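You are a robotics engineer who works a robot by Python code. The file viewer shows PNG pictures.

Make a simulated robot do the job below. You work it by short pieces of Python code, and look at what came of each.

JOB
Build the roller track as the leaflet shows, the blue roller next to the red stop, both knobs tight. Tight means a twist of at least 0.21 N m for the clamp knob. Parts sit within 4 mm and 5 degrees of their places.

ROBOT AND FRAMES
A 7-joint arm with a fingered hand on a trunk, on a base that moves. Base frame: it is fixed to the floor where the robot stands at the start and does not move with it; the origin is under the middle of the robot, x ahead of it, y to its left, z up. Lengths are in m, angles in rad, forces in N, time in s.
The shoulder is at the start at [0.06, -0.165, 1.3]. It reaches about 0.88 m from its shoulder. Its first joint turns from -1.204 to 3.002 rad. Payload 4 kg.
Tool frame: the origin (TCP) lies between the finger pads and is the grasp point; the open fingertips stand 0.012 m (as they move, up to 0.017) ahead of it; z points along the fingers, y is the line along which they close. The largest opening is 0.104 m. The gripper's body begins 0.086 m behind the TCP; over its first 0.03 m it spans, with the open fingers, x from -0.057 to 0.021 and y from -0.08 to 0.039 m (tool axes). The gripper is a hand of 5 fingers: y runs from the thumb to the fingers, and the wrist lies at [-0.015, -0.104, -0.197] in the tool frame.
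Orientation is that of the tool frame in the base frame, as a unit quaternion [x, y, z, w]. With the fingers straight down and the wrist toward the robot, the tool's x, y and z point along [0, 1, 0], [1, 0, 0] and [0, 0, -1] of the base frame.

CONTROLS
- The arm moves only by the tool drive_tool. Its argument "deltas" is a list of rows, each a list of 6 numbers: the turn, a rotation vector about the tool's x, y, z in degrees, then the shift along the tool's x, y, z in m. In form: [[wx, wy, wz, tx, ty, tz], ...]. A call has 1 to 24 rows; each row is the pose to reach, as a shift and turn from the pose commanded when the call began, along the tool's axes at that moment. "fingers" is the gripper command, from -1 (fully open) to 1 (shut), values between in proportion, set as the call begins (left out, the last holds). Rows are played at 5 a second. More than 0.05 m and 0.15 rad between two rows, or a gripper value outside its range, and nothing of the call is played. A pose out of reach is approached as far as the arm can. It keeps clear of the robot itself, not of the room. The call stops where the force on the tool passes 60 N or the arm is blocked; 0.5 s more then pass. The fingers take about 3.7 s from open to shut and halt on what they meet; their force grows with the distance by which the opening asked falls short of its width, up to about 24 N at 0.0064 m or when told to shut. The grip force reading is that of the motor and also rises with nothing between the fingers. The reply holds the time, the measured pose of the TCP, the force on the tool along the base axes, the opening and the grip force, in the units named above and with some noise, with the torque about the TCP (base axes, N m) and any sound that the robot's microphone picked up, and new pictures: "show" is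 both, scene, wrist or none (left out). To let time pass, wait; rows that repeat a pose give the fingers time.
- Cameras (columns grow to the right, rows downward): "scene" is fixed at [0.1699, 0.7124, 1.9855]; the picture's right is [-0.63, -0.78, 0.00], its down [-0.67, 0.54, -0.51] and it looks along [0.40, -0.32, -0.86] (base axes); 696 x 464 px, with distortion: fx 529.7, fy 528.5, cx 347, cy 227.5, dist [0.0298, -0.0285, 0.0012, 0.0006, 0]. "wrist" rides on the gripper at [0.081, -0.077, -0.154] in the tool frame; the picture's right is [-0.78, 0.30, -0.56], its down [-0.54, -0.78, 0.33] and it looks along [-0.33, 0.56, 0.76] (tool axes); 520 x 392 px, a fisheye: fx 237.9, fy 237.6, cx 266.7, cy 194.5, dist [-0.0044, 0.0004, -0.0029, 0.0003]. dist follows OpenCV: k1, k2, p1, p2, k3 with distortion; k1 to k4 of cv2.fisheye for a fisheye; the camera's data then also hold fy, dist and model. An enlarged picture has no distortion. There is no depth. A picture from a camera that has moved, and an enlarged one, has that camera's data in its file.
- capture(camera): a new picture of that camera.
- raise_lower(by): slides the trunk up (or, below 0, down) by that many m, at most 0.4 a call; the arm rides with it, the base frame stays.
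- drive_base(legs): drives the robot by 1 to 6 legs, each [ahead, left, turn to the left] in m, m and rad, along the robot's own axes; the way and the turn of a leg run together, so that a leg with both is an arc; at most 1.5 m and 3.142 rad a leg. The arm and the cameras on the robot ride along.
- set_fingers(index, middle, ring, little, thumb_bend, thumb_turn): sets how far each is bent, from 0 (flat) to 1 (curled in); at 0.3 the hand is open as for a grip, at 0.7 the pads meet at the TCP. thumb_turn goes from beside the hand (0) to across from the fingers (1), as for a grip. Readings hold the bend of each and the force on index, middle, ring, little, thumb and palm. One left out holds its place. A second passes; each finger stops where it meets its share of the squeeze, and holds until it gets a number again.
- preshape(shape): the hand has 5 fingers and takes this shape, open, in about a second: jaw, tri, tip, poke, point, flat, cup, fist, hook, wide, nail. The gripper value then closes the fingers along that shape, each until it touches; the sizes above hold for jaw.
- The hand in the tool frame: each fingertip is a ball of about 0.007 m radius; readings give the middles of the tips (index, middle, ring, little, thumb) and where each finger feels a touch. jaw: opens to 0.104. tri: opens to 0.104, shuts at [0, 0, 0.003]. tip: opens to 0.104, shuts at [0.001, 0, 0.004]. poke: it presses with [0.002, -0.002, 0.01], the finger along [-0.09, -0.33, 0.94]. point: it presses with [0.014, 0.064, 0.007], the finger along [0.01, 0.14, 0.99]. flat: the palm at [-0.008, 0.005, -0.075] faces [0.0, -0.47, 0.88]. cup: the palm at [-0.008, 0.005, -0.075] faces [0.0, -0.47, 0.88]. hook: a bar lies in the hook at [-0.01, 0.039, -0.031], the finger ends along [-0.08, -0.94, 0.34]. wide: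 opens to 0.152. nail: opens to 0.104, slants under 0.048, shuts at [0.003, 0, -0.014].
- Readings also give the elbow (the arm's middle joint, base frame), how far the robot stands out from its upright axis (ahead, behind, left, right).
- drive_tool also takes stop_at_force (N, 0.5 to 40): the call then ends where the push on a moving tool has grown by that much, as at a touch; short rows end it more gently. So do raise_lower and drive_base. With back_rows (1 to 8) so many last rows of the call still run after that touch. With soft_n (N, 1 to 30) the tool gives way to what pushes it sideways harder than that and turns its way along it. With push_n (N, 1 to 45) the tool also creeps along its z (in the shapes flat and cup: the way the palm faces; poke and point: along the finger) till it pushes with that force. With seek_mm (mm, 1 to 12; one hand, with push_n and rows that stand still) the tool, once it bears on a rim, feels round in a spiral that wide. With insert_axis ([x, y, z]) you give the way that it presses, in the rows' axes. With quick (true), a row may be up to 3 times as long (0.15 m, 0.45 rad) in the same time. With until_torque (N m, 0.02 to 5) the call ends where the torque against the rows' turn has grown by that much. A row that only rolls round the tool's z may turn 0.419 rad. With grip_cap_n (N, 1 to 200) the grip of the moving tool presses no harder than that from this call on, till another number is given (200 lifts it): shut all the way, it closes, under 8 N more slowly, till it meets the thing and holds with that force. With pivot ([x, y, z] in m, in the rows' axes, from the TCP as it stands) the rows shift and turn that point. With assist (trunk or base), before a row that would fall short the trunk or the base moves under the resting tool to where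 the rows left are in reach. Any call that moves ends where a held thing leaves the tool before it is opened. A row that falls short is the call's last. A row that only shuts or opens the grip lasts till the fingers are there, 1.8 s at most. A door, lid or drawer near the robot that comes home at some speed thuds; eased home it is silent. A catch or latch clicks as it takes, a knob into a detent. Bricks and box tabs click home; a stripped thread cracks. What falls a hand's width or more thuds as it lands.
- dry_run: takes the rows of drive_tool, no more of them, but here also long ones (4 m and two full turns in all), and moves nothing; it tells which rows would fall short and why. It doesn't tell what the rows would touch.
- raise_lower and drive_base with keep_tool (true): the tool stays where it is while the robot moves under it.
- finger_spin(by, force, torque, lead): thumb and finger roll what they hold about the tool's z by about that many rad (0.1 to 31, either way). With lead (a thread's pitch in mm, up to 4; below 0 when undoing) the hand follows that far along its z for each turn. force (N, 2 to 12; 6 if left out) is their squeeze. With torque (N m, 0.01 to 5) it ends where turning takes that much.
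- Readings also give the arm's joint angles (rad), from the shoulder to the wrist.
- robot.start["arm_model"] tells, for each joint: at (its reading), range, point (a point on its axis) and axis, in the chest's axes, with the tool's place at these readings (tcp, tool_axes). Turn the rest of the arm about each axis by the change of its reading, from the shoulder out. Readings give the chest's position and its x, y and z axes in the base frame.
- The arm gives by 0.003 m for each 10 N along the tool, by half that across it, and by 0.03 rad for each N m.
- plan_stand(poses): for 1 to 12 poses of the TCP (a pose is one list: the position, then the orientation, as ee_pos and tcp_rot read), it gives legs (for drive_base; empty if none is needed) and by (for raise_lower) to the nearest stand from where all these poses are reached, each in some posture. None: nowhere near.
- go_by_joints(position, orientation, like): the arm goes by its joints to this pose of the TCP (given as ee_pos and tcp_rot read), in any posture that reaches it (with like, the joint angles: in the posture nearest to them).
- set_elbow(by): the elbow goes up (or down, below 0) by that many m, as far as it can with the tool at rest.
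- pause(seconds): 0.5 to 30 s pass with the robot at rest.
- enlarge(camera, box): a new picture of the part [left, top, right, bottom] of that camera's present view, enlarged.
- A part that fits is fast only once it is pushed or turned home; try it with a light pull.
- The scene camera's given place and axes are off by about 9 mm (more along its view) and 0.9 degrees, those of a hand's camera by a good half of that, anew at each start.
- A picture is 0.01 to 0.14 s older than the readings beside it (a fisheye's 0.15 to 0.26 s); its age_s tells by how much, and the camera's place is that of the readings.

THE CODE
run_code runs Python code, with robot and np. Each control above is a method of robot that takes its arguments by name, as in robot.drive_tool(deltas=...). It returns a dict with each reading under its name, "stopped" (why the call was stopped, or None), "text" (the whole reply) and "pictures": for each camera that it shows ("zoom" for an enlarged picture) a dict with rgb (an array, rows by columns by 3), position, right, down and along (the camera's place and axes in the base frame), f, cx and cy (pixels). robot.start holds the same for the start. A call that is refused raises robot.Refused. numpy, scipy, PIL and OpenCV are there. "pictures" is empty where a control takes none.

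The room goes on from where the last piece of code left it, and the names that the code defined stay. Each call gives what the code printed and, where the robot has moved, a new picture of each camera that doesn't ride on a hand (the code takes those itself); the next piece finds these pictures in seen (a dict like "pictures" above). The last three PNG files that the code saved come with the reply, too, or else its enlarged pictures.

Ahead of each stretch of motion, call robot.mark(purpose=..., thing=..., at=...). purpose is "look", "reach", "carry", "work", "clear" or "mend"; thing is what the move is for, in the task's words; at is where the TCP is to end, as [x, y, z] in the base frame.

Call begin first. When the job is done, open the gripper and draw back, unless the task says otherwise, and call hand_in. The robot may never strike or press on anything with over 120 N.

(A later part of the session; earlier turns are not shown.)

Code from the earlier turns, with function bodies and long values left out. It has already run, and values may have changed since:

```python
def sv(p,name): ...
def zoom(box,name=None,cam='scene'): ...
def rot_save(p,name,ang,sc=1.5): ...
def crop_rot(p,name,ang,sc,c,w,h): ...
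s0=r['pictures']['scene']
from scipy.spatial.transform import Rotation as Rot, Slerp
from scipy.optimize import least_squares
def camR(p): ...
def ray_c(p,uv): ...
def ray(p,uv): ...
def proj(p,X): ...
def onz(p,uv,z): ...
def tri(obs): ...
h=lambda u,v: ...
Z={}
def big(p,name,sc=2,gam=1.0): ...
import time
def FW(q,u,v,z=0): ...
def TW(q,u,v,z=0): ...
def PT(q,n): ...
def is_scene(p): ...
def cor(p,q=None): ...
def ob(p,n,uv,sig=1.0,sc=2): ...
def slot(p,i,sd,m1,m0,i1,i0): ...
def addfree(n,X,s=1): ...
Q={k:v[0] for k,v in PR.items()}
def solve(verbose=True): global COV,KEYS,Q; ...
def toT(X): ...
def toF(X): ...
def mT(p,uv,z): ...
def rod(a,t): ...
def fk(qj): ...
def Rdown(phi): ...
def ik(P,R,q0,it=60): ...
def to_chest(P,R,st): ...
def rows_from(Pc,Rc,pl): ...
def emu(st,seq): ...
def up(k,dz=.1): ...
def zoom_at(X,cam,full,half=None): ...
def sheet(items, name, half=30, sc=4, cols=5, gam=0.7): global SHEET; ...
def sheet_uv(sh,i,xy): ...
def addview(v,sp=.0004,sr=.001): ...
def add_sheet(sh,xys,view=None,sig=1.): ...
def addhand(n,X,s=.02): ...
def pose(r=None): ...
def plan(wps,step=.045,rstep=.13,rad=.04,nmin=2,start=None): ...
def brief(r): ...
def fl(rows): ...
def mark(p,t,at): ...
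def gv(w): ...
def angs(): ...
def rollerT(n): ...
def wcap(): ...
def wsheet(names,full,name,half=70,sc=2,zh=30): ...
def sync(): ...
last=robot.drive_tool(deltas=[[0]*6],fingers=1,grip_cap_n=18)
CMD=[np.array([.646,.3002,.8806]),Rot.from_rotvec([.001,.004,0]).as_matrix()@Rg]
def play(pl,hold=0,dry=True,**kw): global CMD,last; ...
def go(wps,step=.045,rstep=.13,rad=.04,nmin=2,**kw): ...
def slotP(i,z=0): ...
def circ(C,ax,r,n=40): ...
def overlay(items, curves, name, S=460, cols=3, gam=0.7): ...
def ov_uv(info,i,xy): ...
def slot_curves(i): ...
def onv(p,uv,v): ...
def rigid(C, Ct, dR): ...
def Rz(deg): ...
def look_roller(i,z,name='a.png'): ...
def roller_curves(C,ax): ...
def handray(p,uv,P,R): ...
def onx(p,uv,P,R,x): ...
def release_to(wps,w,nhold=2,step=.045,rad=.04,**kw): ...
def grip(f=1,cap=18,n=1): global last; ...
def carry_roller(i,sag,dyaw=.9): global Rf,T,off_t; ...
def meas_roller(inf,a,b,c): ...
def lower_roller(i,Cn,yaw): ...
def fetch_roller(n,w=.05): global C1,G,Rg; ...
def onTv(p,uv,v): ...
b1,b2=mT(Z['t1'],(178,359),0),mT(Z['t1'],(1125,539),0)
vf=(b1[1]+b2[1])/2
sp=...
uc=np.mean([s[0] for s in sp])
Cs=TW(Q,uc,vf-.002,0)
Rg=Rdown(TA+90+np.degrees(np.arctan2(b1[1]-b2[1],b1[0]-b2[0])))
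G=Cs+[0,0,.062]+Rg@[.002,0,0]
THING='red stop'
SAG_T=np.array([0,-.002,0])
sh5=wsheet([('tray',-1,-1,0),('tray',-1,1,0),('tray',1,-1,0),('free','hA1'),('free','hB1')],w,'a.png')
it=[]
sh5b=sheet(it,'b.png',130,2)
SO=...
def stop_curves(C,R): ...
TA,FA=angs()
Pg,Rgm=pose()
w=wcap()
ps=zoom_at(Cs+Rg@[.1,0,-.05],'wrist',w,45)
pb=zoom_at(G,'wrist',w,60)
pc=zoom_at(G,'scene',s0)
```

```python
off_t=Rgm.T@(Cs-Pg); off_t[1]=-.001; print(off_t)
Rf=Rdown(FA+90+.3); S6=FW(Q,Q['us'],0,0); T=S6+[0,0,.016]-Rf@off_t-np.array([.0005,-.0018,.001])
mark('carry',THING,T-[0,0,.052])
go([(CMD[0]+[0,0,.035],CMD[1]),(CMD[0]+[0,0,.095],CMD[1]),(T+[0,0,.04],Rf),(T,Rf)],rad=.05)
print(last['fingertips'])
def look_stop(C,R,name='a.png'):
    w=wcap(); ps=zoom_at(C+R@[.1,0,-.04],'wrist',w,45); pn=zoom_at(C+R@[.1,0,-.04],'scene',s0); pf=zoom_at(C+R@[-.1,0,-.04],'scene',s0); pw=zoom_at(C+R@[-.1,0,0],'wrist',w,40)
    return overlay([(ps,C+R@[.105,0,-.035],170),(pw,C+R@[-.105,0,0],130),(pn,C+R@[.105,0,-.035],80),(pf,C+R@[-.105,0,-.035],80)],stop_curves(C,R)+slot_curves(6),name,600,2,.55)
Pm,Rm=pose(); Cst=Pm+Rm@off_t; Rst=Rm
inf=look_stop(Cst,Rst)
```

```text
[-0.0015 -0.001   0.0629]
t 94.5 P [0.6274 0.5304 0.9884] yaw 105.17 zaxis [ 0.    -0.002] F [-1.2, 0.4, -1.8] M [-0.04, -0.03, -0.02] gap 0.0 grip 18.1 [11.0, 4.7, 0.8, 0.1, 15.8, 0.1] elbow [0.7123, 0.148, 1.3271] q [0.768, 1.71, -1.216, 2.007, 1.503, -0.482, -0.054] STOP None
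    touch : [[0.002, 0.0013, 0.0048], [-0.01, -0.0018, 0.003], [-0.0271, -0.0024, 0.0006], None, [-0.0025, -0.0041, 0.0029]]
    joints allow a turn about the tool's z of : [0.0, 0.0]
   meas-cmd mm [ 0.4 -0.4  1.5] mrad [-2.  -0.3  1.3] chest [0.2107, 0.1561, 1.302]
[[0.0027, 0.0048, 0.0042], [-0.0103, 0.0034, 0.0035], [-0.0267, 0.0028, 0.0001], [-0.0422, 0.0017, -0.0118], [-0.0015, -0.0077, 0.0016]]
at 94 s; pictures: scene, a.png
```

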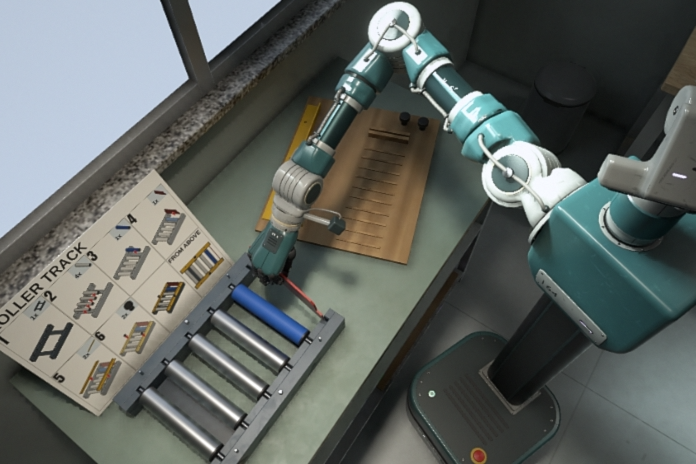

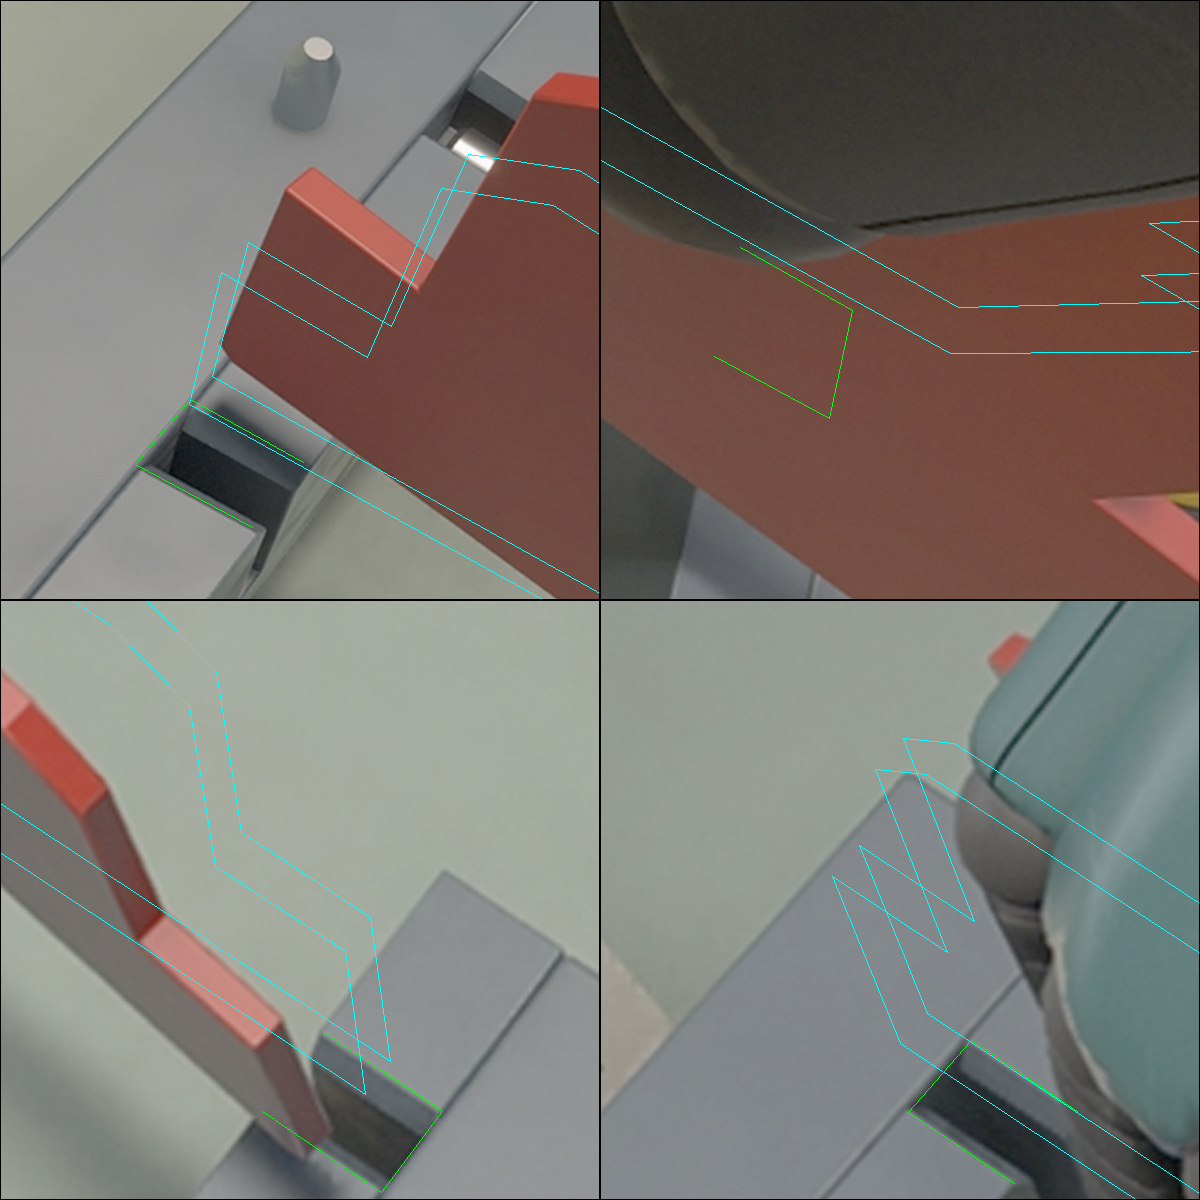

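```python
def fit_pose(C,R,obs):
    def f(x):
        Rn=Rot.from_rotvec(x[3:]).as_matrix()@R
        return np.concatenate([(proj(c,C+x[:3]+Rn@np.array(m))[0]-uv) for (c,uv),m in obs])
    r=least_squares(f,np.zeros(6),x_scale=.01); print('res px',r.fun.round(1)); return C+r.x[:3],Rot.from_rotvec(r.x[3:]).as_matrix()@R
def sp_(x,s,z): return (x,s*.002,-z)
o=[(ov_uv(inf,0,np.array(a)-[2,3]),sp_(*m)) for a,m in [((288,189),(.1116,-1,.036)),((313,167),(.1116,1,.036)),((418,291),(.097,-1,.036)),((533,97),(.097,-1,.0735)),((556,72),(.097,1,.0735)),((221,345),(.1116,-1,.002))]]
o+=[(ov_uv(inf,1,(1093,499)),sp_(-.097,-1,.036))]
o+=[(ov_uv(inf,2,a),sp_(*m)) for a,m in [((262,1048),(.1116,1,.036)),((283,1019),(.1116,-1,.036)),((140,940),(.097,1,.036)),((164,912),(.097,-1,.036)),((84,812),(.097,1,.0735)),((106,783),(.097,-1,.0735))]]
o+=[(ov_uv(inf,3,a),sp_(*m)) for a,m in [((988,660),(-.097,1,.0735)),((1015,632),(-.097,-1,.0735))]]
Cst,Rst=fit_pose(Cst,Rst,o); Rt=Rdown(FA+90)
print('in frame',toF(Cst),np.degrees(Rot.from_matrix(Rt.T@Rst).as_rotvec()),'in hand',Rm.T@(Cst-Pm),np.degrees(Rot.from_matrix(Rm.T@Rst).as_rotvec()))
print([toF(Cst+Rst@[x,0,0]) for x in (.1116,-.1116)])
inf=look_stop(Cst,Rst)
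```

```text
res px [ 2.8  2.9  5.1  2.3  1.1  0.4 -2.  -3.8  1.5 -3.6  5.9  0.6 -2.8  2.1  2.4 -1.2  4.9 -2.1  4.2  0.4  5.8 -0.7  3.7  0.5  6.1 -0.5 -2.1  2.7 -1.1  2.3]
in frame [ 0.1814 -0.0011  0.0166] [5.9115 0.3222 7.4364] in hand [-0.0002 -0.0089  0.0629] [5.7963 0.3342 7.8109]
[array([ 0.167 , -0.1117,  0.0165]), array([0.1959, 0.1096, 0.0167])]
at 94 s; pictures: a.png
```

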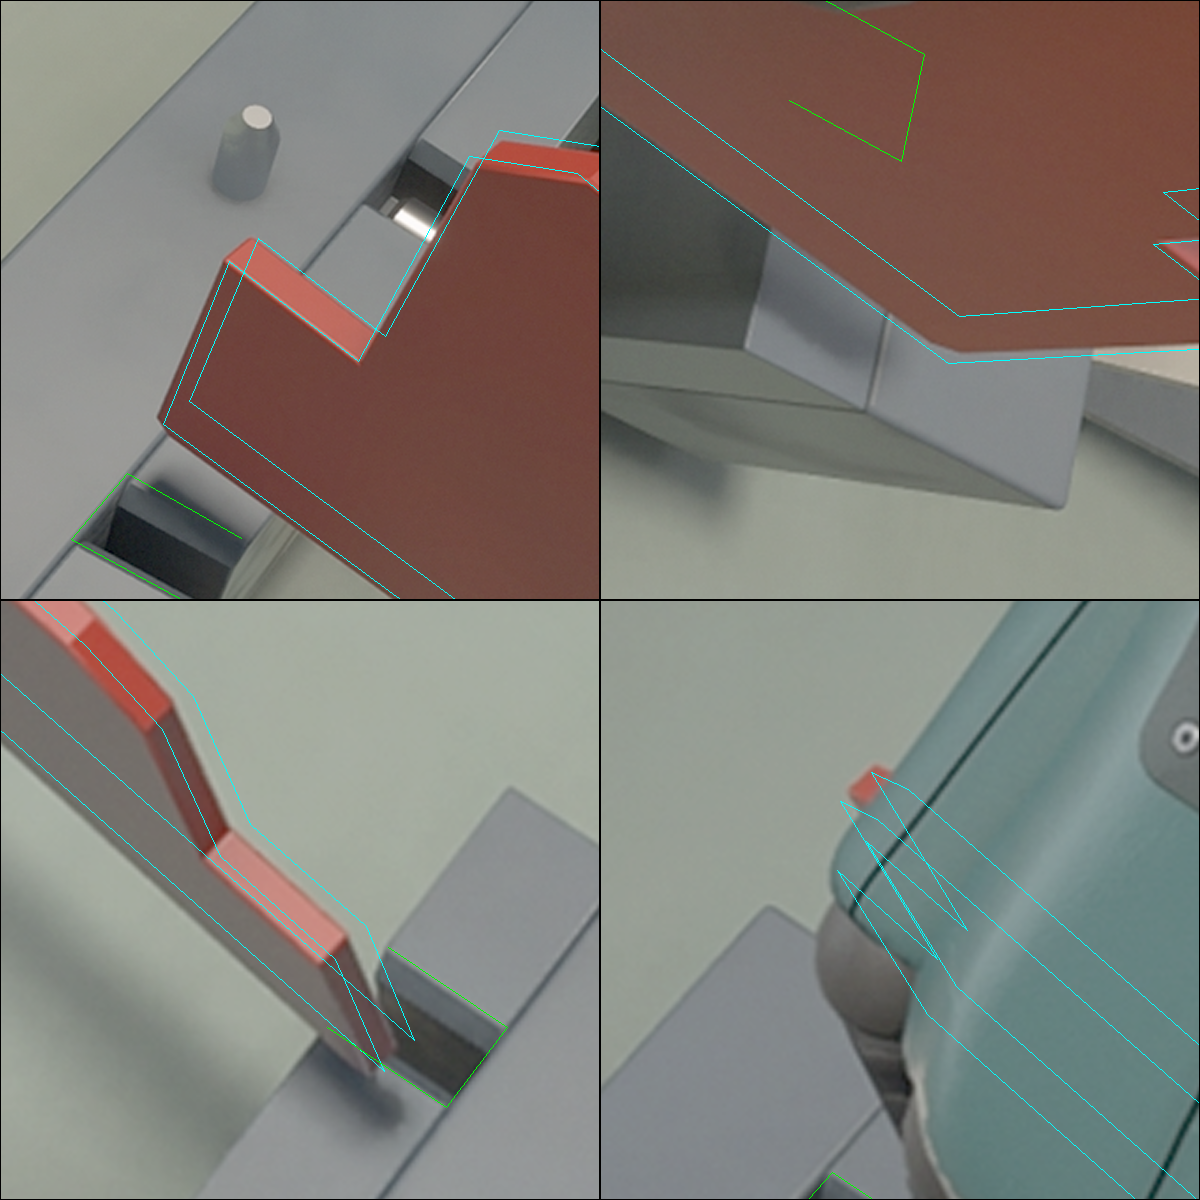

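```python
def fit_pose2(C,R,obs,fobs):
    # joint fit: thing's pose and a small error of this wrist view (tied down by frame points)
    def adj(c,x):
        if abs(c['position'][2]-1.98)<.05: return c
        d=dict(c); d['position']=c['position']+x[6:9]; d['right'],d['down'],d['along']=(Rot.from_rotvec(x[9:12]).as_matrix()@camR(c)).T; return d
    def f(x):
        Rn=Rot.from_rotvec(x[3:6]).as_matrix()@R; out=[]
        for (c,uv),m in obs: out.append((proj(adj(c,x),C+x[:3]+Rn@np.array(m))[0]-uv)/(.7 if c['position'][2]>1.9 else 2))
        for (c,uv),n in fobs: out.append((proj(adj(c,x),PT(Q,n))[0]-uv)/1.5)
        return np.concatenate(out+[x[6:9]/.001,x[9:12]/.002])
    r=least_squares(f,np.zeros(12),x_scale=.01); print('res',r.fun.round(1),'sd',(np.sqrt(np.diag(np.linalg.inv(r.jac.T@r.jac)))[:6]*1000).round(1)); return C+r.x[:3],Rot.from_rotvec(r.x[3:6]).as_matrix()@R
fo=[(ov_uv(inf,0,(257,117)),('pin',1,-1)),(ov_uv(inf,0,(130,479)),('slot',6,-1,-1,'b')),(ov_uv(inf,0,(76,544)),('slot',6,1,-1,'b')),(ov_uv(inf,1,(745,347)),('cor',1,1,'a',0)),(ov_uv(inf,1,(1063,508)),('cor',1,1,'c',0))]
Cst,Rst=fit_pose2(Cst,Rst,o,fo)
print('in frame',toF(Cst),np.degrees(Rot.from_matrix(Rt.T@Rst).as_rotvec()))
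Pa,Ra=rigid(Cst,S6+[0,0,.007],Rt@Rst.T)
go([(Pa,Ra)],step=.01,rstep=.06)
Pm2,Rm2=pose(); Cst=Pm2+Rm2@Rm.T@(Cst-Pm); Rst=Rm2@Rm.T@Rst; Pm,Rm=Pm2,Rm2
print('in frame',toF(Cst),np.degrees(Rot.from_matrix(Rt.T@Rst).as_rotvec()))
inf=look_stop(Cst,Rst)
```

```text
res [ 2.7  1.   3.9  0.7  1.5 -0.  -0.5 -1.7  1.4 -1.6  4.6 -0.5 -1.1  5.2 -1.4 -0.2  2.2 -1.4  1.5  1.8  4.   0.4  0.7  0.6  4.3 -0.8 -2.3  1.6 -0.8  1.1 -3.2
  0.1 -2.8  0.6 -3.6  1.1 -1.  -2.5  0.4 -1.8  1.1  1.3  0.2 -1.1  2.9 -0. ] sd [0.2 0.2 0.3 4.  1.9 1. ]
in frame [ 0.1808 -0.0008  0.0166] [5.4983 0.6238 7.8629]
t 95.9 P [0.6272 0.5292 0.9784] yaw 112.91 zaxis [-0.021  0.092] F [0.1, -0.3, -1.8] M [-0.03, -0.02, 0.02] gap 0.0 grip 18.2 [9.4, 4.2, 1.6, 0.8, 16.3, 0.0] elbow [0.7115, 0.1429, 1.3251] q [0.777, 1.719, -1.299, 1.962, 1.852, -0.351, -0.538] STOP None
    touch : [[0.0079, 0.0006, 0.005], [-0.0104, 0.0007, 0.0039], [-0.0285, -0.002, 0.0005], [-0.0425, -0.003, -0.0126], [-0.0013, -0.0039, 0.0021]]
    joints allow a turn about the tool's z of : [0.0, -2.967]
   meas-cmd mm [ 0.7 -1.3  0.6] mrad [-2.6  0.3 -1.7] chest [0.2109, 0.1562, 1.302]
in frame [0.1757 0.     0.0061] [0.0229 0.0607 0.1727]
at 96 s; pictures: scene, a.png
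```

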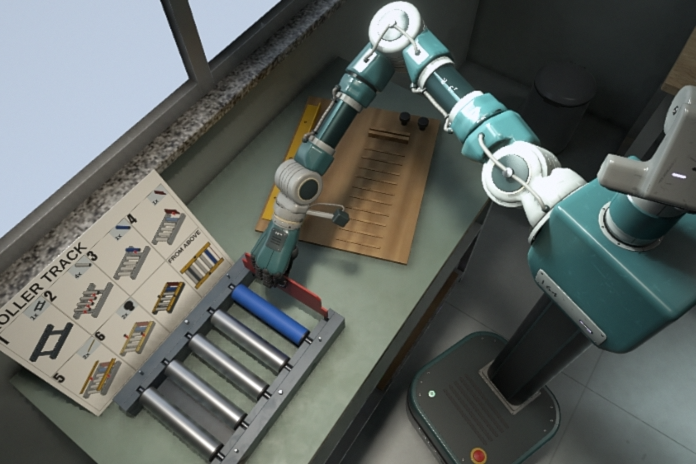

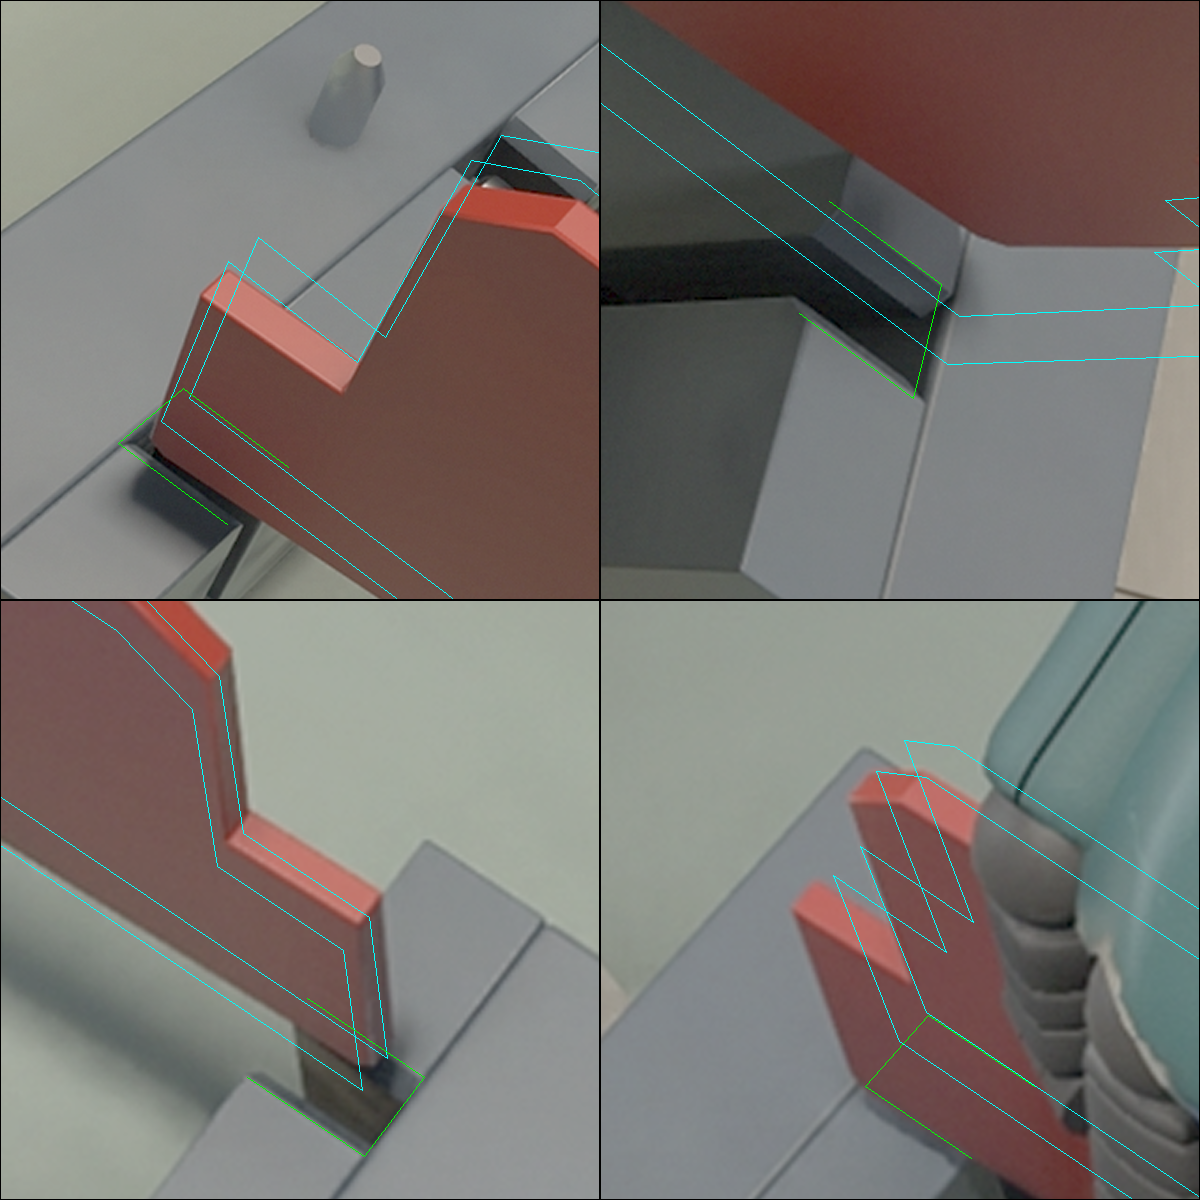

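```python
print(last['fingertips'])
o=[(ov_uv(inf,0,a),sp_(*m)) for a,m in [((201,294),(.1116,-1,.036)),((227,269),(.1116,1,.036)),((343,393),(.097,-1,.036)),((441,211),(.097,-1,.0735)),((464,185),(.097,1,.0735)),((151,438),(.1116,-1,.002))]]
o+=[(ov_uv(inf,1,(1005,245)),sp_(-.1116,-1,.002))]
o+=[(ov_uv(inf,2,a),sp_(*m)) for a,m in [((361,926),(.1116,1,.036)),((383,894),(.1116,-1,.036)),((226,840),(.097,1,.036)),((249,811),(.097,-1,.036)),((211,681),(.097,1,.0735)),((231,650),(.097,-1,.0735))]]
o+=[(ov_uv(inf,3,a),sp_(*m)) for a,m in [((849,800),(-.097,1,.0735)),((793,909),(-.1116,1,.036)),((817,880),(-.1116,-1,.036)),((910,983),(-.097,1,.036))]]
fo=[(ov_uv(inf,0,(367,55)),('pin',1,-1)),(ov_uv(inf,0,(125,445)),('slot',6,1,-1,'b')),(ov_uv(inf,1,(741,570)),('cor',1,1,'a',0)),(ov_uv(inf,1,(923,404)),('slot',6,1,1,'b'))]
Cst,Rst=fit_pose2(Cst,Rst,o,fo)
print('in frame',toF(Cst),np.degrees(Rot.from_matrix(Rt.T@Rst).as_rotvec()),[toF(Cst+Rst@[x,0,0]) for x in (.1116,-.1116)])
its=[]
for k in range(4):
    time.sleep(.3); X=Cst+Rst@[.105,0,-.035]; its.append((zoom_at(X,'scene',s0),X,60))
overlay(its,stop_curves(Cst,Rst),'a.png',345,4);
```

```text
[[0.0078, 0.0061, 0.0054], [-0.0103, 0.005, 0.0034], [-0.0274, 0.0028, 0.0007], [-0.0431, 0.003, -0.0124], [-0.0015, -0.0077, 0.0016]]
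res [ 1.8  1.1  2.7  0.7 -0.1  0.3 -0.8 -1.7  1.1 -2.5  2.1  0.5 -0.3  8.3 -1.   0.1 -0.2 -0.4  1.2  2.4  1.7  0.8  2.2 -0.9  4.1 -1.9 -0.5 -1.1 -1.6  2.1 -0.8
  1.7 -1.4  1.6 -2.1  0.1 -2.9  0.8 -0.2 -3.4 -0.5 -1.7 -0.3  0.8  0.  -1.4  0.8 -1.3] sd [0.1 0.2 0.3 3.4 1.8 0.8]
in frame [0.1729 0.001  0.0057] [-2.2651 -0.3905 -2.1494] [array([ 0.1771, -0.1106,  0.0048]), array([0.1688, 0.1125, 0.0065])]
at 96 s; pictures: a.png
```

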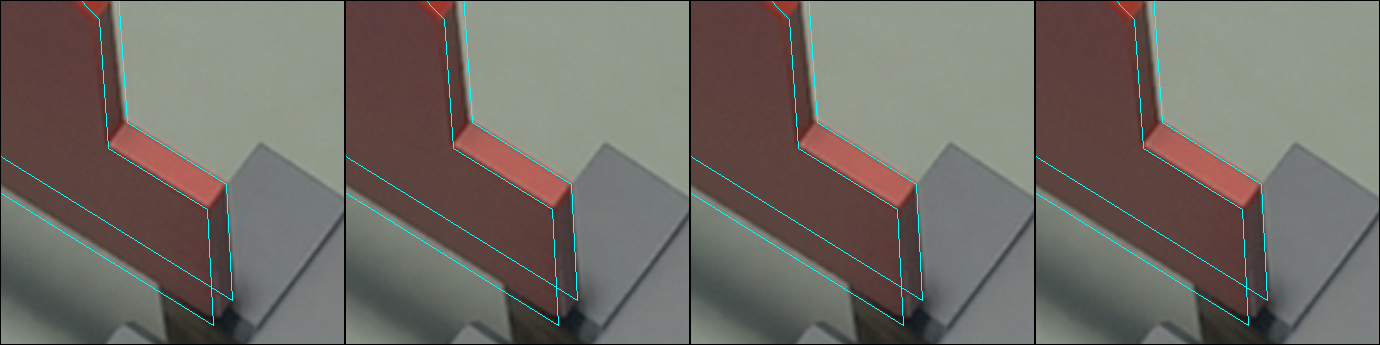

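```python
def follow(C,R):
    global Pm,Rm
    P2_,R2_=pose(); C=P2_+R2_@Rm.T@(C-Pm); R=R2_@Rm.T@R; Pm,Rm=P2_,R2_; return C,R
Pa,Ra=rigid(Cst,S6+[0,0,.005],Rt@Rst.T)
go([(Pa,Ra)],step=.01,rstep=.03,grip_cap_n=10)
print(last['fingertips'])
Cst,Rst=follow(Cst,Rst)
print('in frame',toF(Cst),np.degrees(Rot.from_matrix(Rt.T@Rst).as_rotvec()))
inf=look_stop(Cst,Rst)
```

```text
t 97.0 P [0.6269 0.5288 0.9779] yaw 111.00 zaxis [-0.011  0.061] F [-0.3, 0.8, -1.6] M [0.01, -0.01, -0.01] gap 0.0 grip 10.0 [5.7, 1.8, 0.9, 0.5, 9.1, 0.0] elbow [0.7102, 0.1462, 1.3237] q [0.757, 1.712, -1.265, 1.972, 1.728, -0.38, -0.382] STOP None
    touch : [[0.0066, 0.0, 0.0055], [-0.0107, -0.0013, 0.0047], [-0.0277, -0.0033, 0.0006], [-0.0416, -0.0031, -0.0128], [-0.0023, -0.0034, 0.0036]]
    joints allow a turn about the tool's z of : [0.0, 0.0]
   meas-cmd mm [ 1.1 -2.4  0.8] mrad [ 6.  -3.1  2.9] chest [0.2108, 0.1561, 1.302]
[[0.0069, 0.0058, 0.0054], [-0.0112, 0.0044, 0.0044], [-0.0274, 0.0028, 0.0007], [-0.0417, 0.0018, -0.0112], [-0.0015, -0.0107, 0.0027]]
in frame [0.1754 0.0005 0.0052] [-0.4247 -0.3112 -0.2649]
at 97 s; pictures: scene, a.png
```

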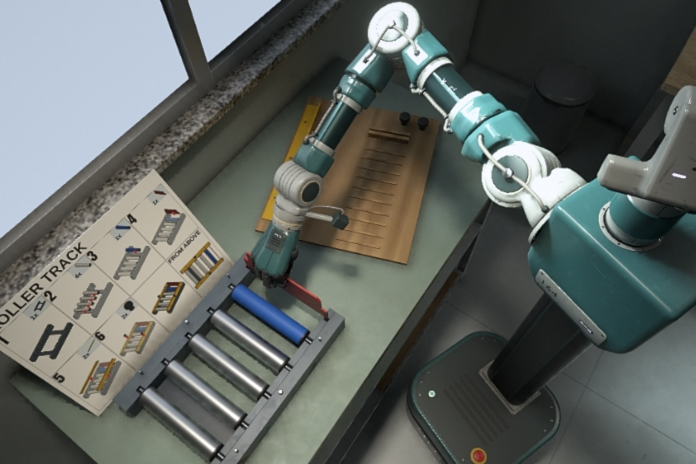

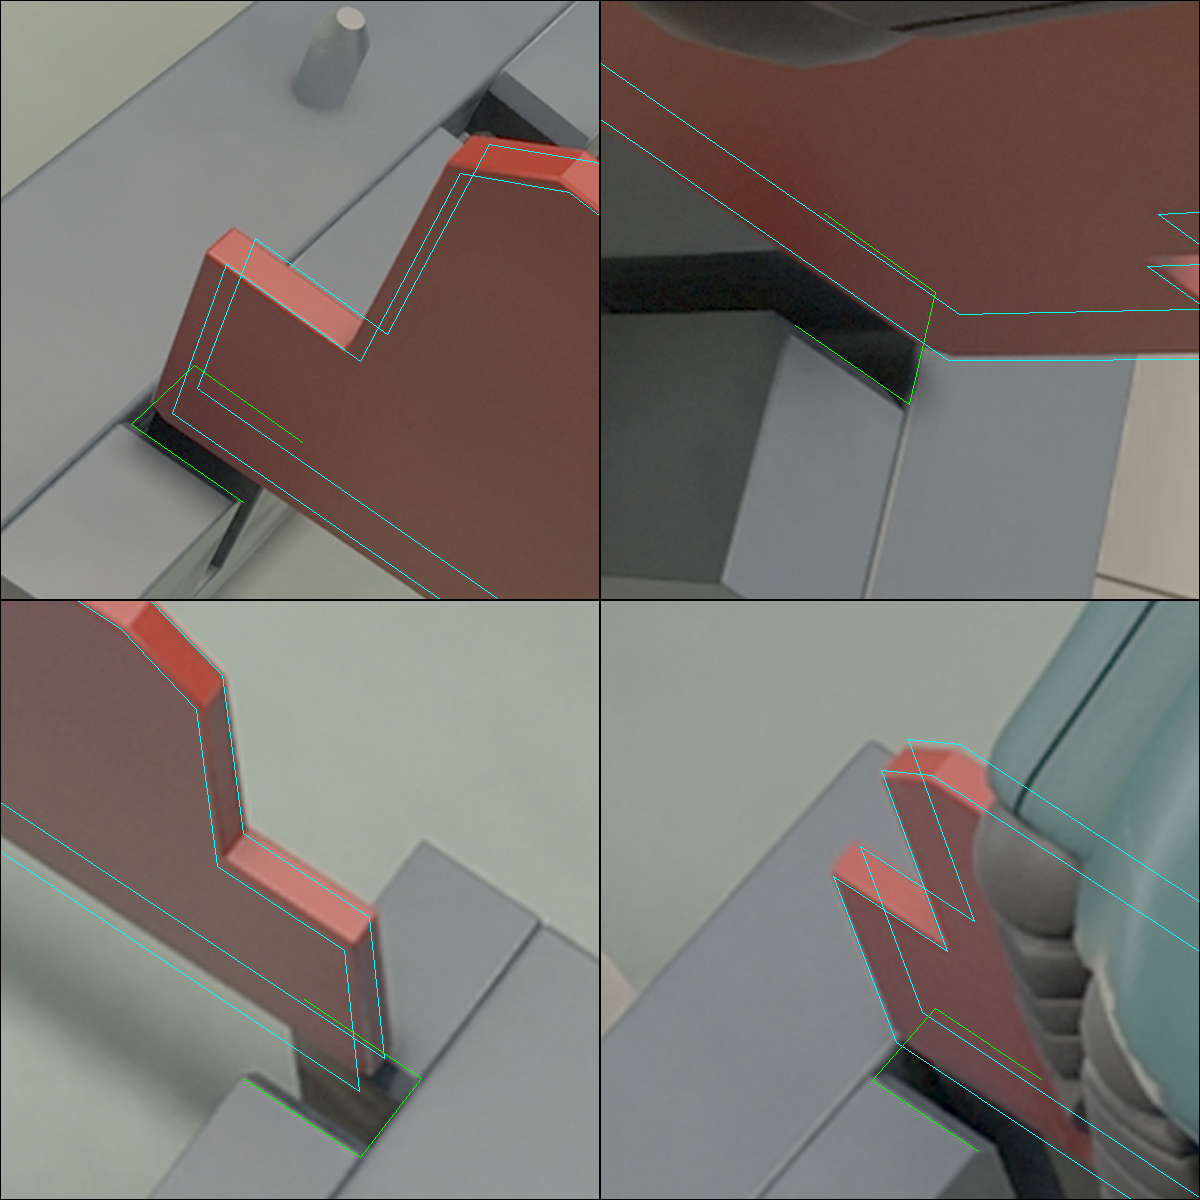

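```python
Cn=FW(Q,.1758,0.0002,.0052)
Pa,Ra=rigid(Cn,S6+[0,0,.001],Rt@Rst.T); Pb,_=rigid(Cn,S6+[0,0,-.038],Rt@Rst.T)
go([(Pa,Ra),(Pb,Ra)],step=.006,rad=.003,stop_at_force=5)
print(last['fingertips'])
Cst,Rst=follow(Cst,Rst)
print('in frame',toF(Cst),np.degrees(Rot.from_matrix(Rt.T@Rst).as_rotvec()))
SO[:,0]=np.where(abs(SO[:,0])>.11,np.sign(SO[:,0])*.1125,SO[:,0])
inf=look_stop(S6-[0,0,.036],Rt)
```

```text
t 99.5 P [0.6278 0.5312 0.9357] yaw 110.40 zaxis [-0.016  0.046] F [1.0, -0.6, -1.5] M [0.0, 0.02, 0.02] gap 0.0 grip 10.3 [5.6, 1.6, 0.8, 0.4, 8.5, 0.1] elbow [0.7157, 0.1651, 1.305] q [0.707, 1.635, -1.306, 1.904, 1.677, -0.311, -0.37] STOP None
    touch : [[0.0069, -0.0004, 0.0048], [-0.0104, -0.0014, 0.0037], [-0.0269, -0.0036, -0.0002], [-0.0421, -0.0047, -0.0118], [-0.0013, -0.005, 0.0031]]
    joints allow a turn about the tool's z of : [0.0, 0.0]
   meas-cmd mm [ 2.2 -1.5  1.8] mrad [-0.7 -0.8 -2.4] chest [0.2108, 0.1562, 1.302]
[[0.0069, 0.0058, 0.0054], [-0.0112, 0.0044, 0.0044], [-0.0274, 0.0028, 0.0007], [-0.0417, 0.0018, -0.0112], [0.0003, -0.0102, 0.0025]]
in frame [ 0.1742  0.0013 -0.037 ] [0.3395 0.2236 0.3048]
at 100 s; pictures: scene, a.png
```

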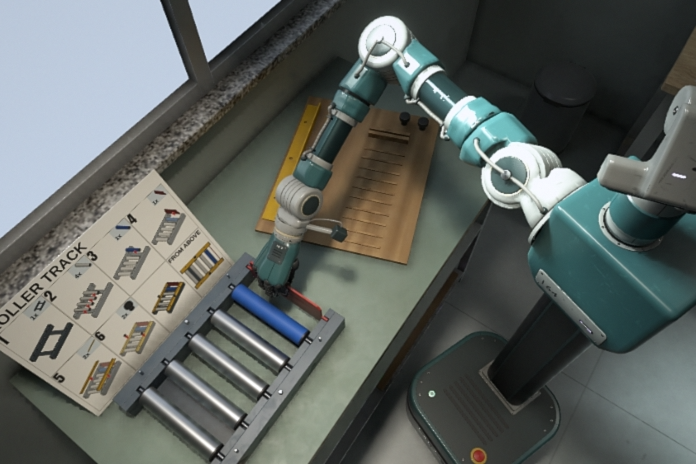

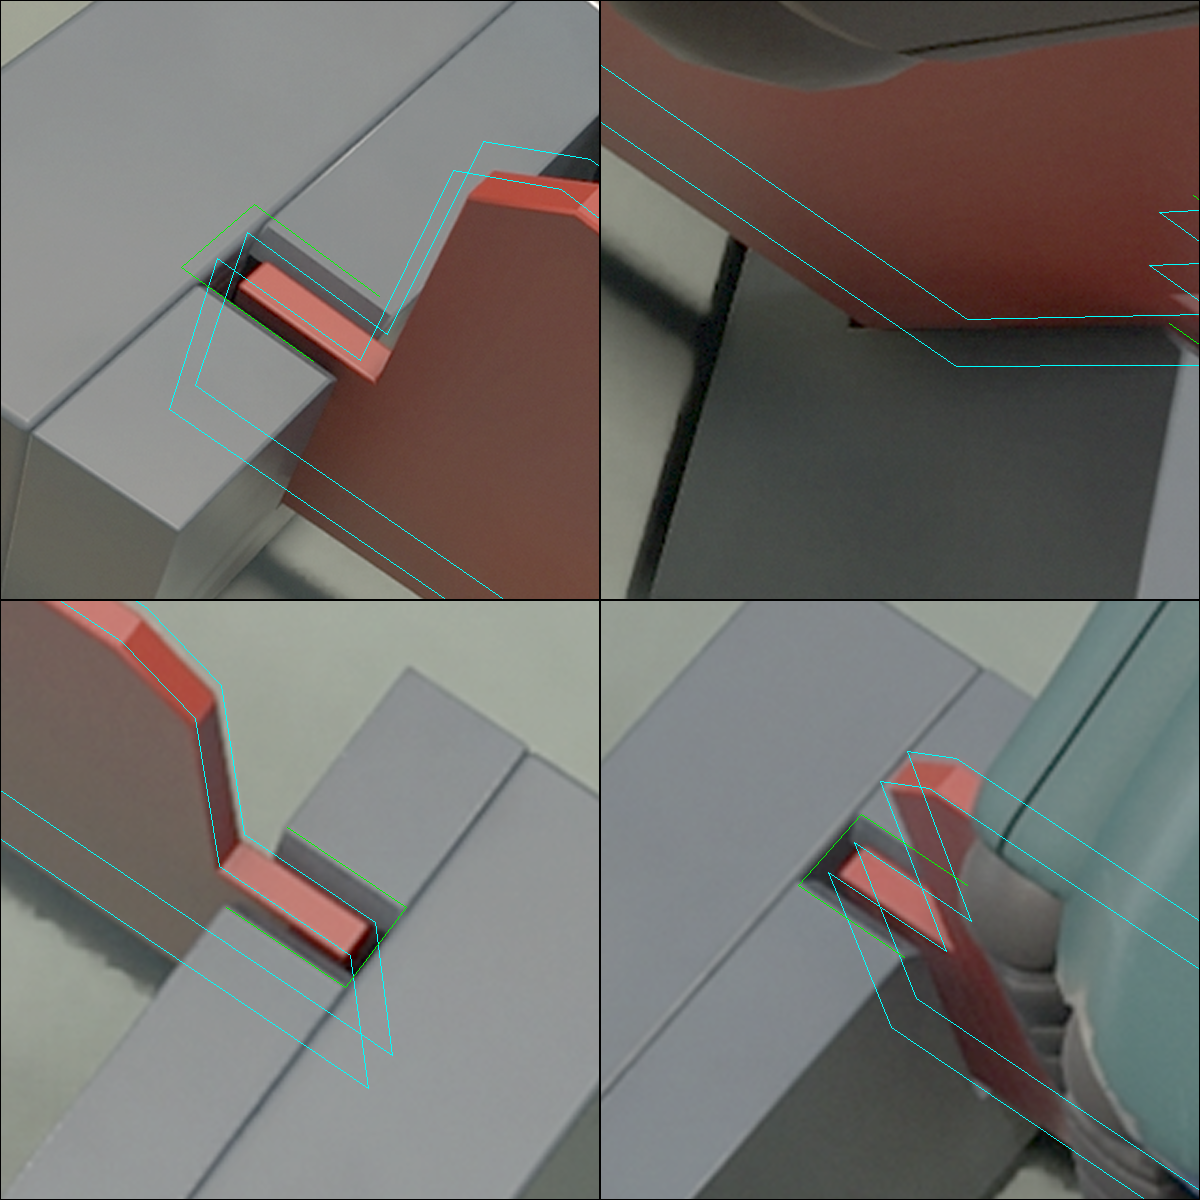

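```python
hA=[mT(Z[k],uv,.004) for k,uv in [('t4',(819,429)),('t4',(658,866)),('t5',(779,568))]]; hB=[mT(Z[k],uv,.004) for k,uv in [('t4',(545,384)),('t4',(372,816)),('t5',(481,513))]]
print(hA,hB)
ve=mT(Z['t5'],(808,859),0); print(ve,mT(Z['t5'],(791,856),0),[onTv(Z['t5'],h(*uv),ve[1]) for uv in [(784,805),(801,808),(626,813),(627,821),(789,848)]])
def rail_pose(hh):
    C=TW(Q,*(np.mean(hh,0)-[0,0,.004])); a=-np.degrees(np.arctan2(hh[2][0]-hh[0][0],hh[2][1]-hh[0][1])); return C,Rdown(TA+a)
# rail frame: origin under the middle hole, y from flange to flat edge, z down
Cr_,Rr_=rail_pose(hA); Rg=Rz(4)@Rr_; G=Cr_+Rr_@[.002,-.025,-.0175]+Rg@[0,.0015,0]; print(G)
THING='yellow rail'; mark('reach',THING,G)
SAG_T=np.array([0,-.002,0.001])
release_to([(CMD[0]+[0,0,.075],CMD[1]),(G-SAG_T+[0,0,.09],Rg),(G-SAG_T+[0,0,.028],Rg)],.024)
print(Rg.T@(pose()[0]-G),last['fingertips'])
w=wcap(); big(w,'a.png',2,.8)
```

```text
[array([ 0.1041, -0.1307,  0.004 ]), array([ 0.1041, -0.0006,  0.004 ]), array([0.1041, 0.1293, 0.004 ])] [array([ 0.1695, -0.1285,  0.004 ]), array([0.1696, 0.0015, 0.004 ]), array([0.1695, 0.1315, 0.004 ])]
[0.078  0.1937 0.    ] [0.0816 0.1939 0.    ] [array([0.0813, 0.1937, 0.0201]), array([0.0776, 0.1937, 0.0204]), array([0.1171, 0.1937, 0.0024]), array([ 0.1172,  0.1937, -0.0009]), array([0.0819, 0.1937, 0.0028])]
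[0.8754 0.231  0.8804]
t 105.0 P [0.8744 0.2319 0.9066] yaw 39.07 zaxis [-0.005  0.003] F [-0.4, 0.0, 0.1] M [-0.01, 0.0, -0.05] gap 0.0226 grip 0.1 [0.1, 0.1, 0.1, 0.0, 0.0, 0.0] elbow [0.6899, 0.1096, 1.408] q [0.424, 1.979, -1.803, 1.698, 2.061, 0.333, 0.194] STOP None
    joints allow a turn about the tool's z of : [0.0, 0.0]
   meas-cmd mm [-1.  -1.1 -0.8] mrad [ 2.6  5.4 -2.4] chest [0.2128, 0.1544, 1.3015]
[ 0.0013 -0.0002 -0.0262] [[0.0057, 0.019, 0.0043], [-0.0099, 0.0194, 0.0041], [-0.0278, 0.0191, 0.0002], [-0.0432, 0.0213, -0.0126], [0.0003, -0.0193, 0.0031]]
at 105 s; pictures: scene, a.png
```

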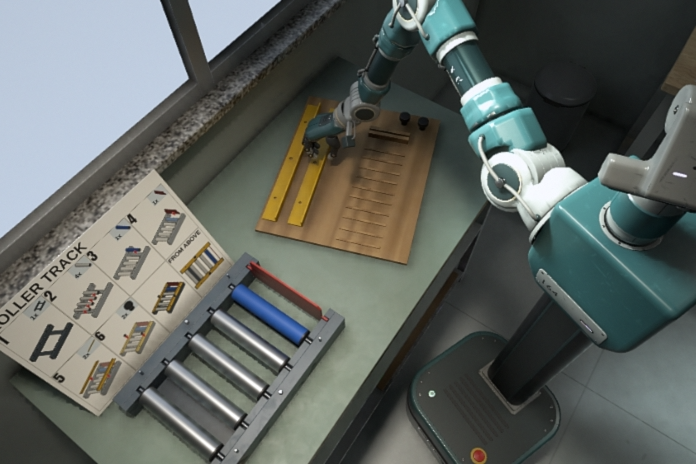

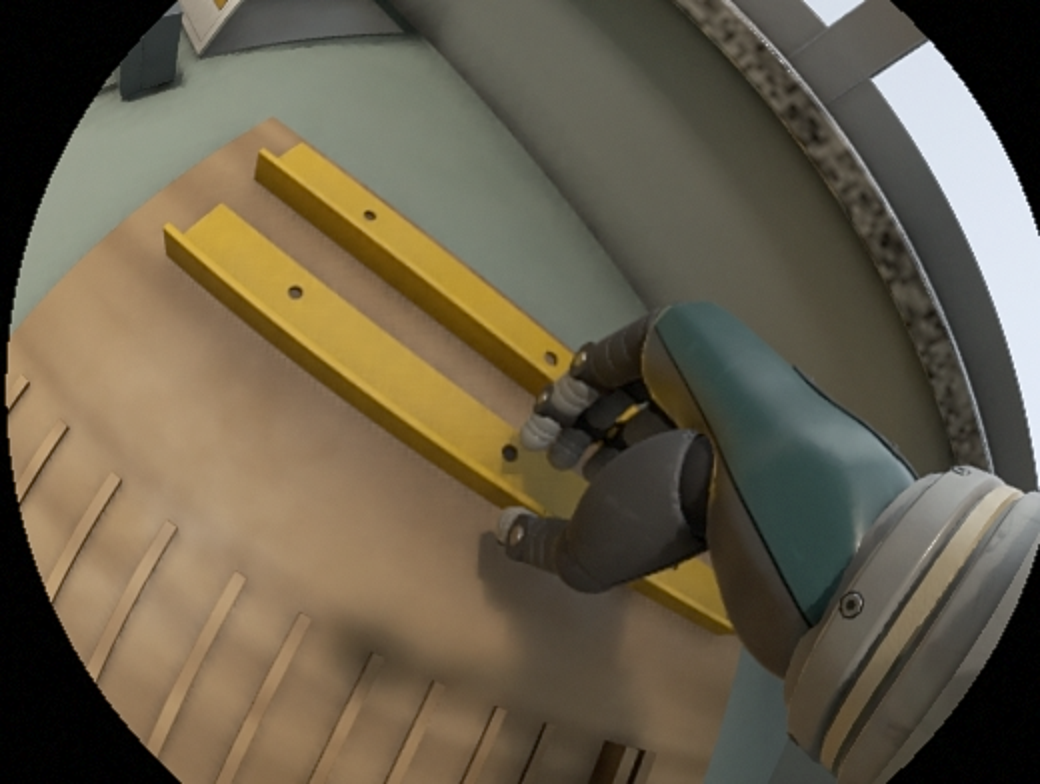

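```python
def Rx(deg): return rod([1,0,0],np.radians(deg))
def Ry(deg): return rod([0,1,0],np.radians(deg))
def rail_curves(C,R,col=(255,0,0)):
    T_=lambda p: C+R@np.array([p[0],p[1],-p[2]])
    cs=[(circ(T_((x,0,.0035)),R[:,2]+1e-6,r),col) for x,r in [(.13,.0036),(0,.0047),(-.13,.0036)]]
    prof=[(.013,0),(.013,.0035),(-.0225,.0035),(-.0225,.0205),(-.0265,.0205),(-.0265,0),(.013,0)]
    for e in (1,-1): cs.append((np.array([T_((e*.195,y,z)) for y,z in prof]),col))
    for y,z in [(.013,.0035),(-.0265,.0205),(-.0265,0)]: cs.append((np.array([T_((x,y,z)) for x in np.linspace(-.195,.195,14)]),col))
    return cs
Rg=Rz(4)@Rr_@Rx(-7); G=Cr_+Rr_@[.002,-.0245,-.0165]+Rg@[0,.0015,0]
go([(G-np.array([-.001,-.0015,0]),Rg)],step=.008,stop_at_force=4)
print(Rg.T@(pose()[0]-G))
grip(1,14)
Pm,Rm=pose()
def look_rail(C,R,name='a.png',extra=[]):
    w=wcap(); f=lambda x,y,z: C+R@np.array([x,y,-z])
    its=[(zoom_at(f(.16,-.005,0),'wrist',w,48),f(.16,-.005,0),190),(zoom_at(f(0,-.01,0),'wrist',w,43),f(0,-.01,0),200),(zoom_at(f(-.15,-.02,0),'wrist',w,35),f(-.15,-.02,0),220)]
    its+=[(zoom_at(f(x,0,0),'scene',s0),f(x,-.005,0),110) for x in (.16,0,-.16)]
    return overlay(its,rail_curves(C,R)+extra,name,480,3,.7)
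inf=look_rail(Cr_,Rr_)
```

```text
t 106.9 P [0.8778 0.2312 0.8801] yaw 39.22 zaxis [0.092 0.078] F [0.1, 0.0, -0.9] M [0.01, 0.01, -0.03] gap 0.0226 grip 0.0 [0.0, 0.0, 0.0, 0.0, 0.0, 0.0] elbow [0.7002, 0.124, 1.3712] q [0.421, 1.878, -1.897, 1.67, 2.14, 0.576, 0.134] STOP None
    joints allow a turn about the tool's z of : [0.349, -5.411]
   meas-cmd mm [ 1.  -1.6  0.5] mrad [0.7 2.3 0.4] chest [0.2128, 0.1543, 1.3015]
[-0.0014  0.0016 -0.0003]
t 108.7 P [0.8776 0.231  0.8798] yaw 39.33 zaxis [0.091 0.076] F [-0.9, 0.7, -0.2] M [-0.05, 0.04, 0.09] gap 0.0 grip 13.6 [5.8, 4.7, 3.7, 0.0, 14.2, 0.0] elbow [0.7002, 0.124, 1.3712] q [0.421, 1.878, -1.897, 1.67, 2.136, 0.574, 0.134] STOP None
    mean force : [-0.17, 0.01, -0.05]
    touch : [[0.0062, 0.0026, 0.0033], [-0.0103, 0.0017, 0.0035], [-0.0268, -0.0001, 0.0004], None, [0.0002, -0.0016, 0.0033]]
    joints allow a turn about the tool's z of : [0.349, -5.411]
[[0.0064, 0.0063, 0.0043], [-0.0109, 0.0067, 0.0045], [-0.0271, 0.0039, 0.0014], [-0.0423, 0.0018, -0.0122], [0.0002, -0.0071, 0.0024]]
at 109 s; pictures: scene, a.png
```

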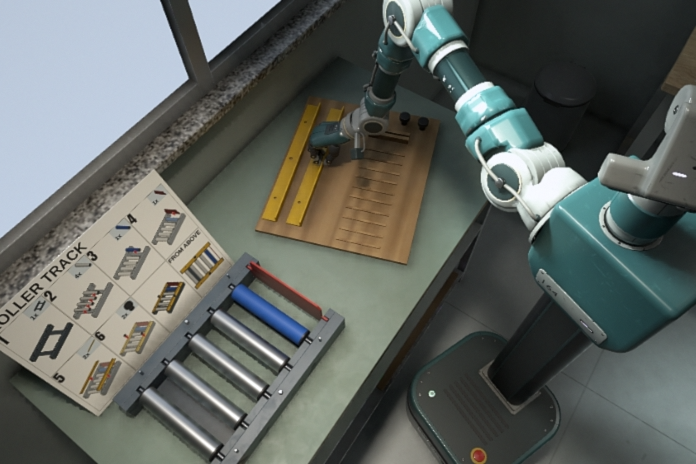

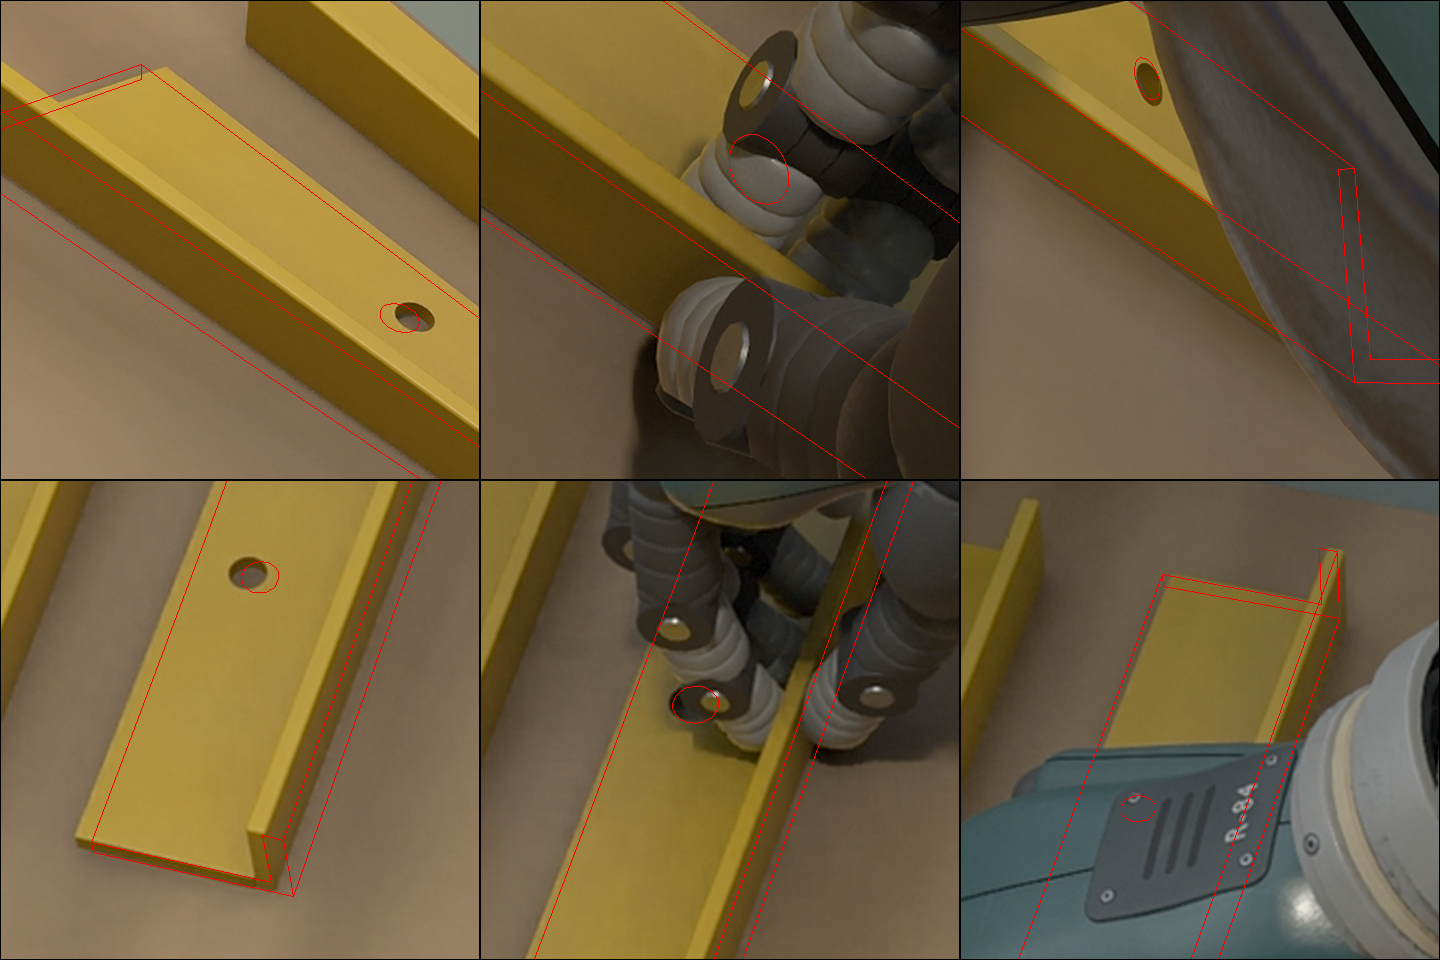

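```python
Cr_=Cr_+Rr_@[0,.0012,0]; Rr_=Rz(-.6)@Rr_
CF=FW(Q,0,Q['vp'],0); RF=Rdown(FA)
mark('carry',THING,rigid(Cr_,CF,RF@Rr_.T)[0])
go([(CMD[0]+[0,0,.05],CMD[1])],step=.02)
print(last['fingertips'])
Cr_,Rr_=follow(Cr_,Rr_); inf=look_rail(Cr_,Rr_)
```

```text
t 110.0 P [0.8776 0.2311 0.9301] yaw 39.07 zaxis [0.091 0.076] F [-0.1, 0.0, -3.5] M [0.02, -0.02, -0.01] gap 0.0 grip 13.9 [8.0, 4.1, 1.0, 0.1, 13.0, 0.0] elbow [0.6825, 0.108, 1.4185] q [0.407, 2.026, -1.829, 1.766, 2.096, 0.497, 0.152] STOP None
    touch : [[0.0057, 0.0039, 0.0036], [-0.0093, -0.0002, 0.003], [-0.0259, -0.0026, -0.0003], None, [-0.0003, -0.0018, 0.0042]]
    joints allow a turn about the tool's z of : [0.524, -5.411]
   meas-cmd mm [ 0.8 -1.7  0.5] mrad [-0.9  3.2 -2.3] chest [0.213, 0.1543, 1.3015]
[[0.0055, 0.0078, 0.0042], [-0.012, 0.005, 0.0036], [-0.0281, 0.002, 0.0], [-0.0423, 0.0018, -0.0122], [0.0006, -0.0067, 0.0033]]
at 110 s; pictures: scene, a.png
```

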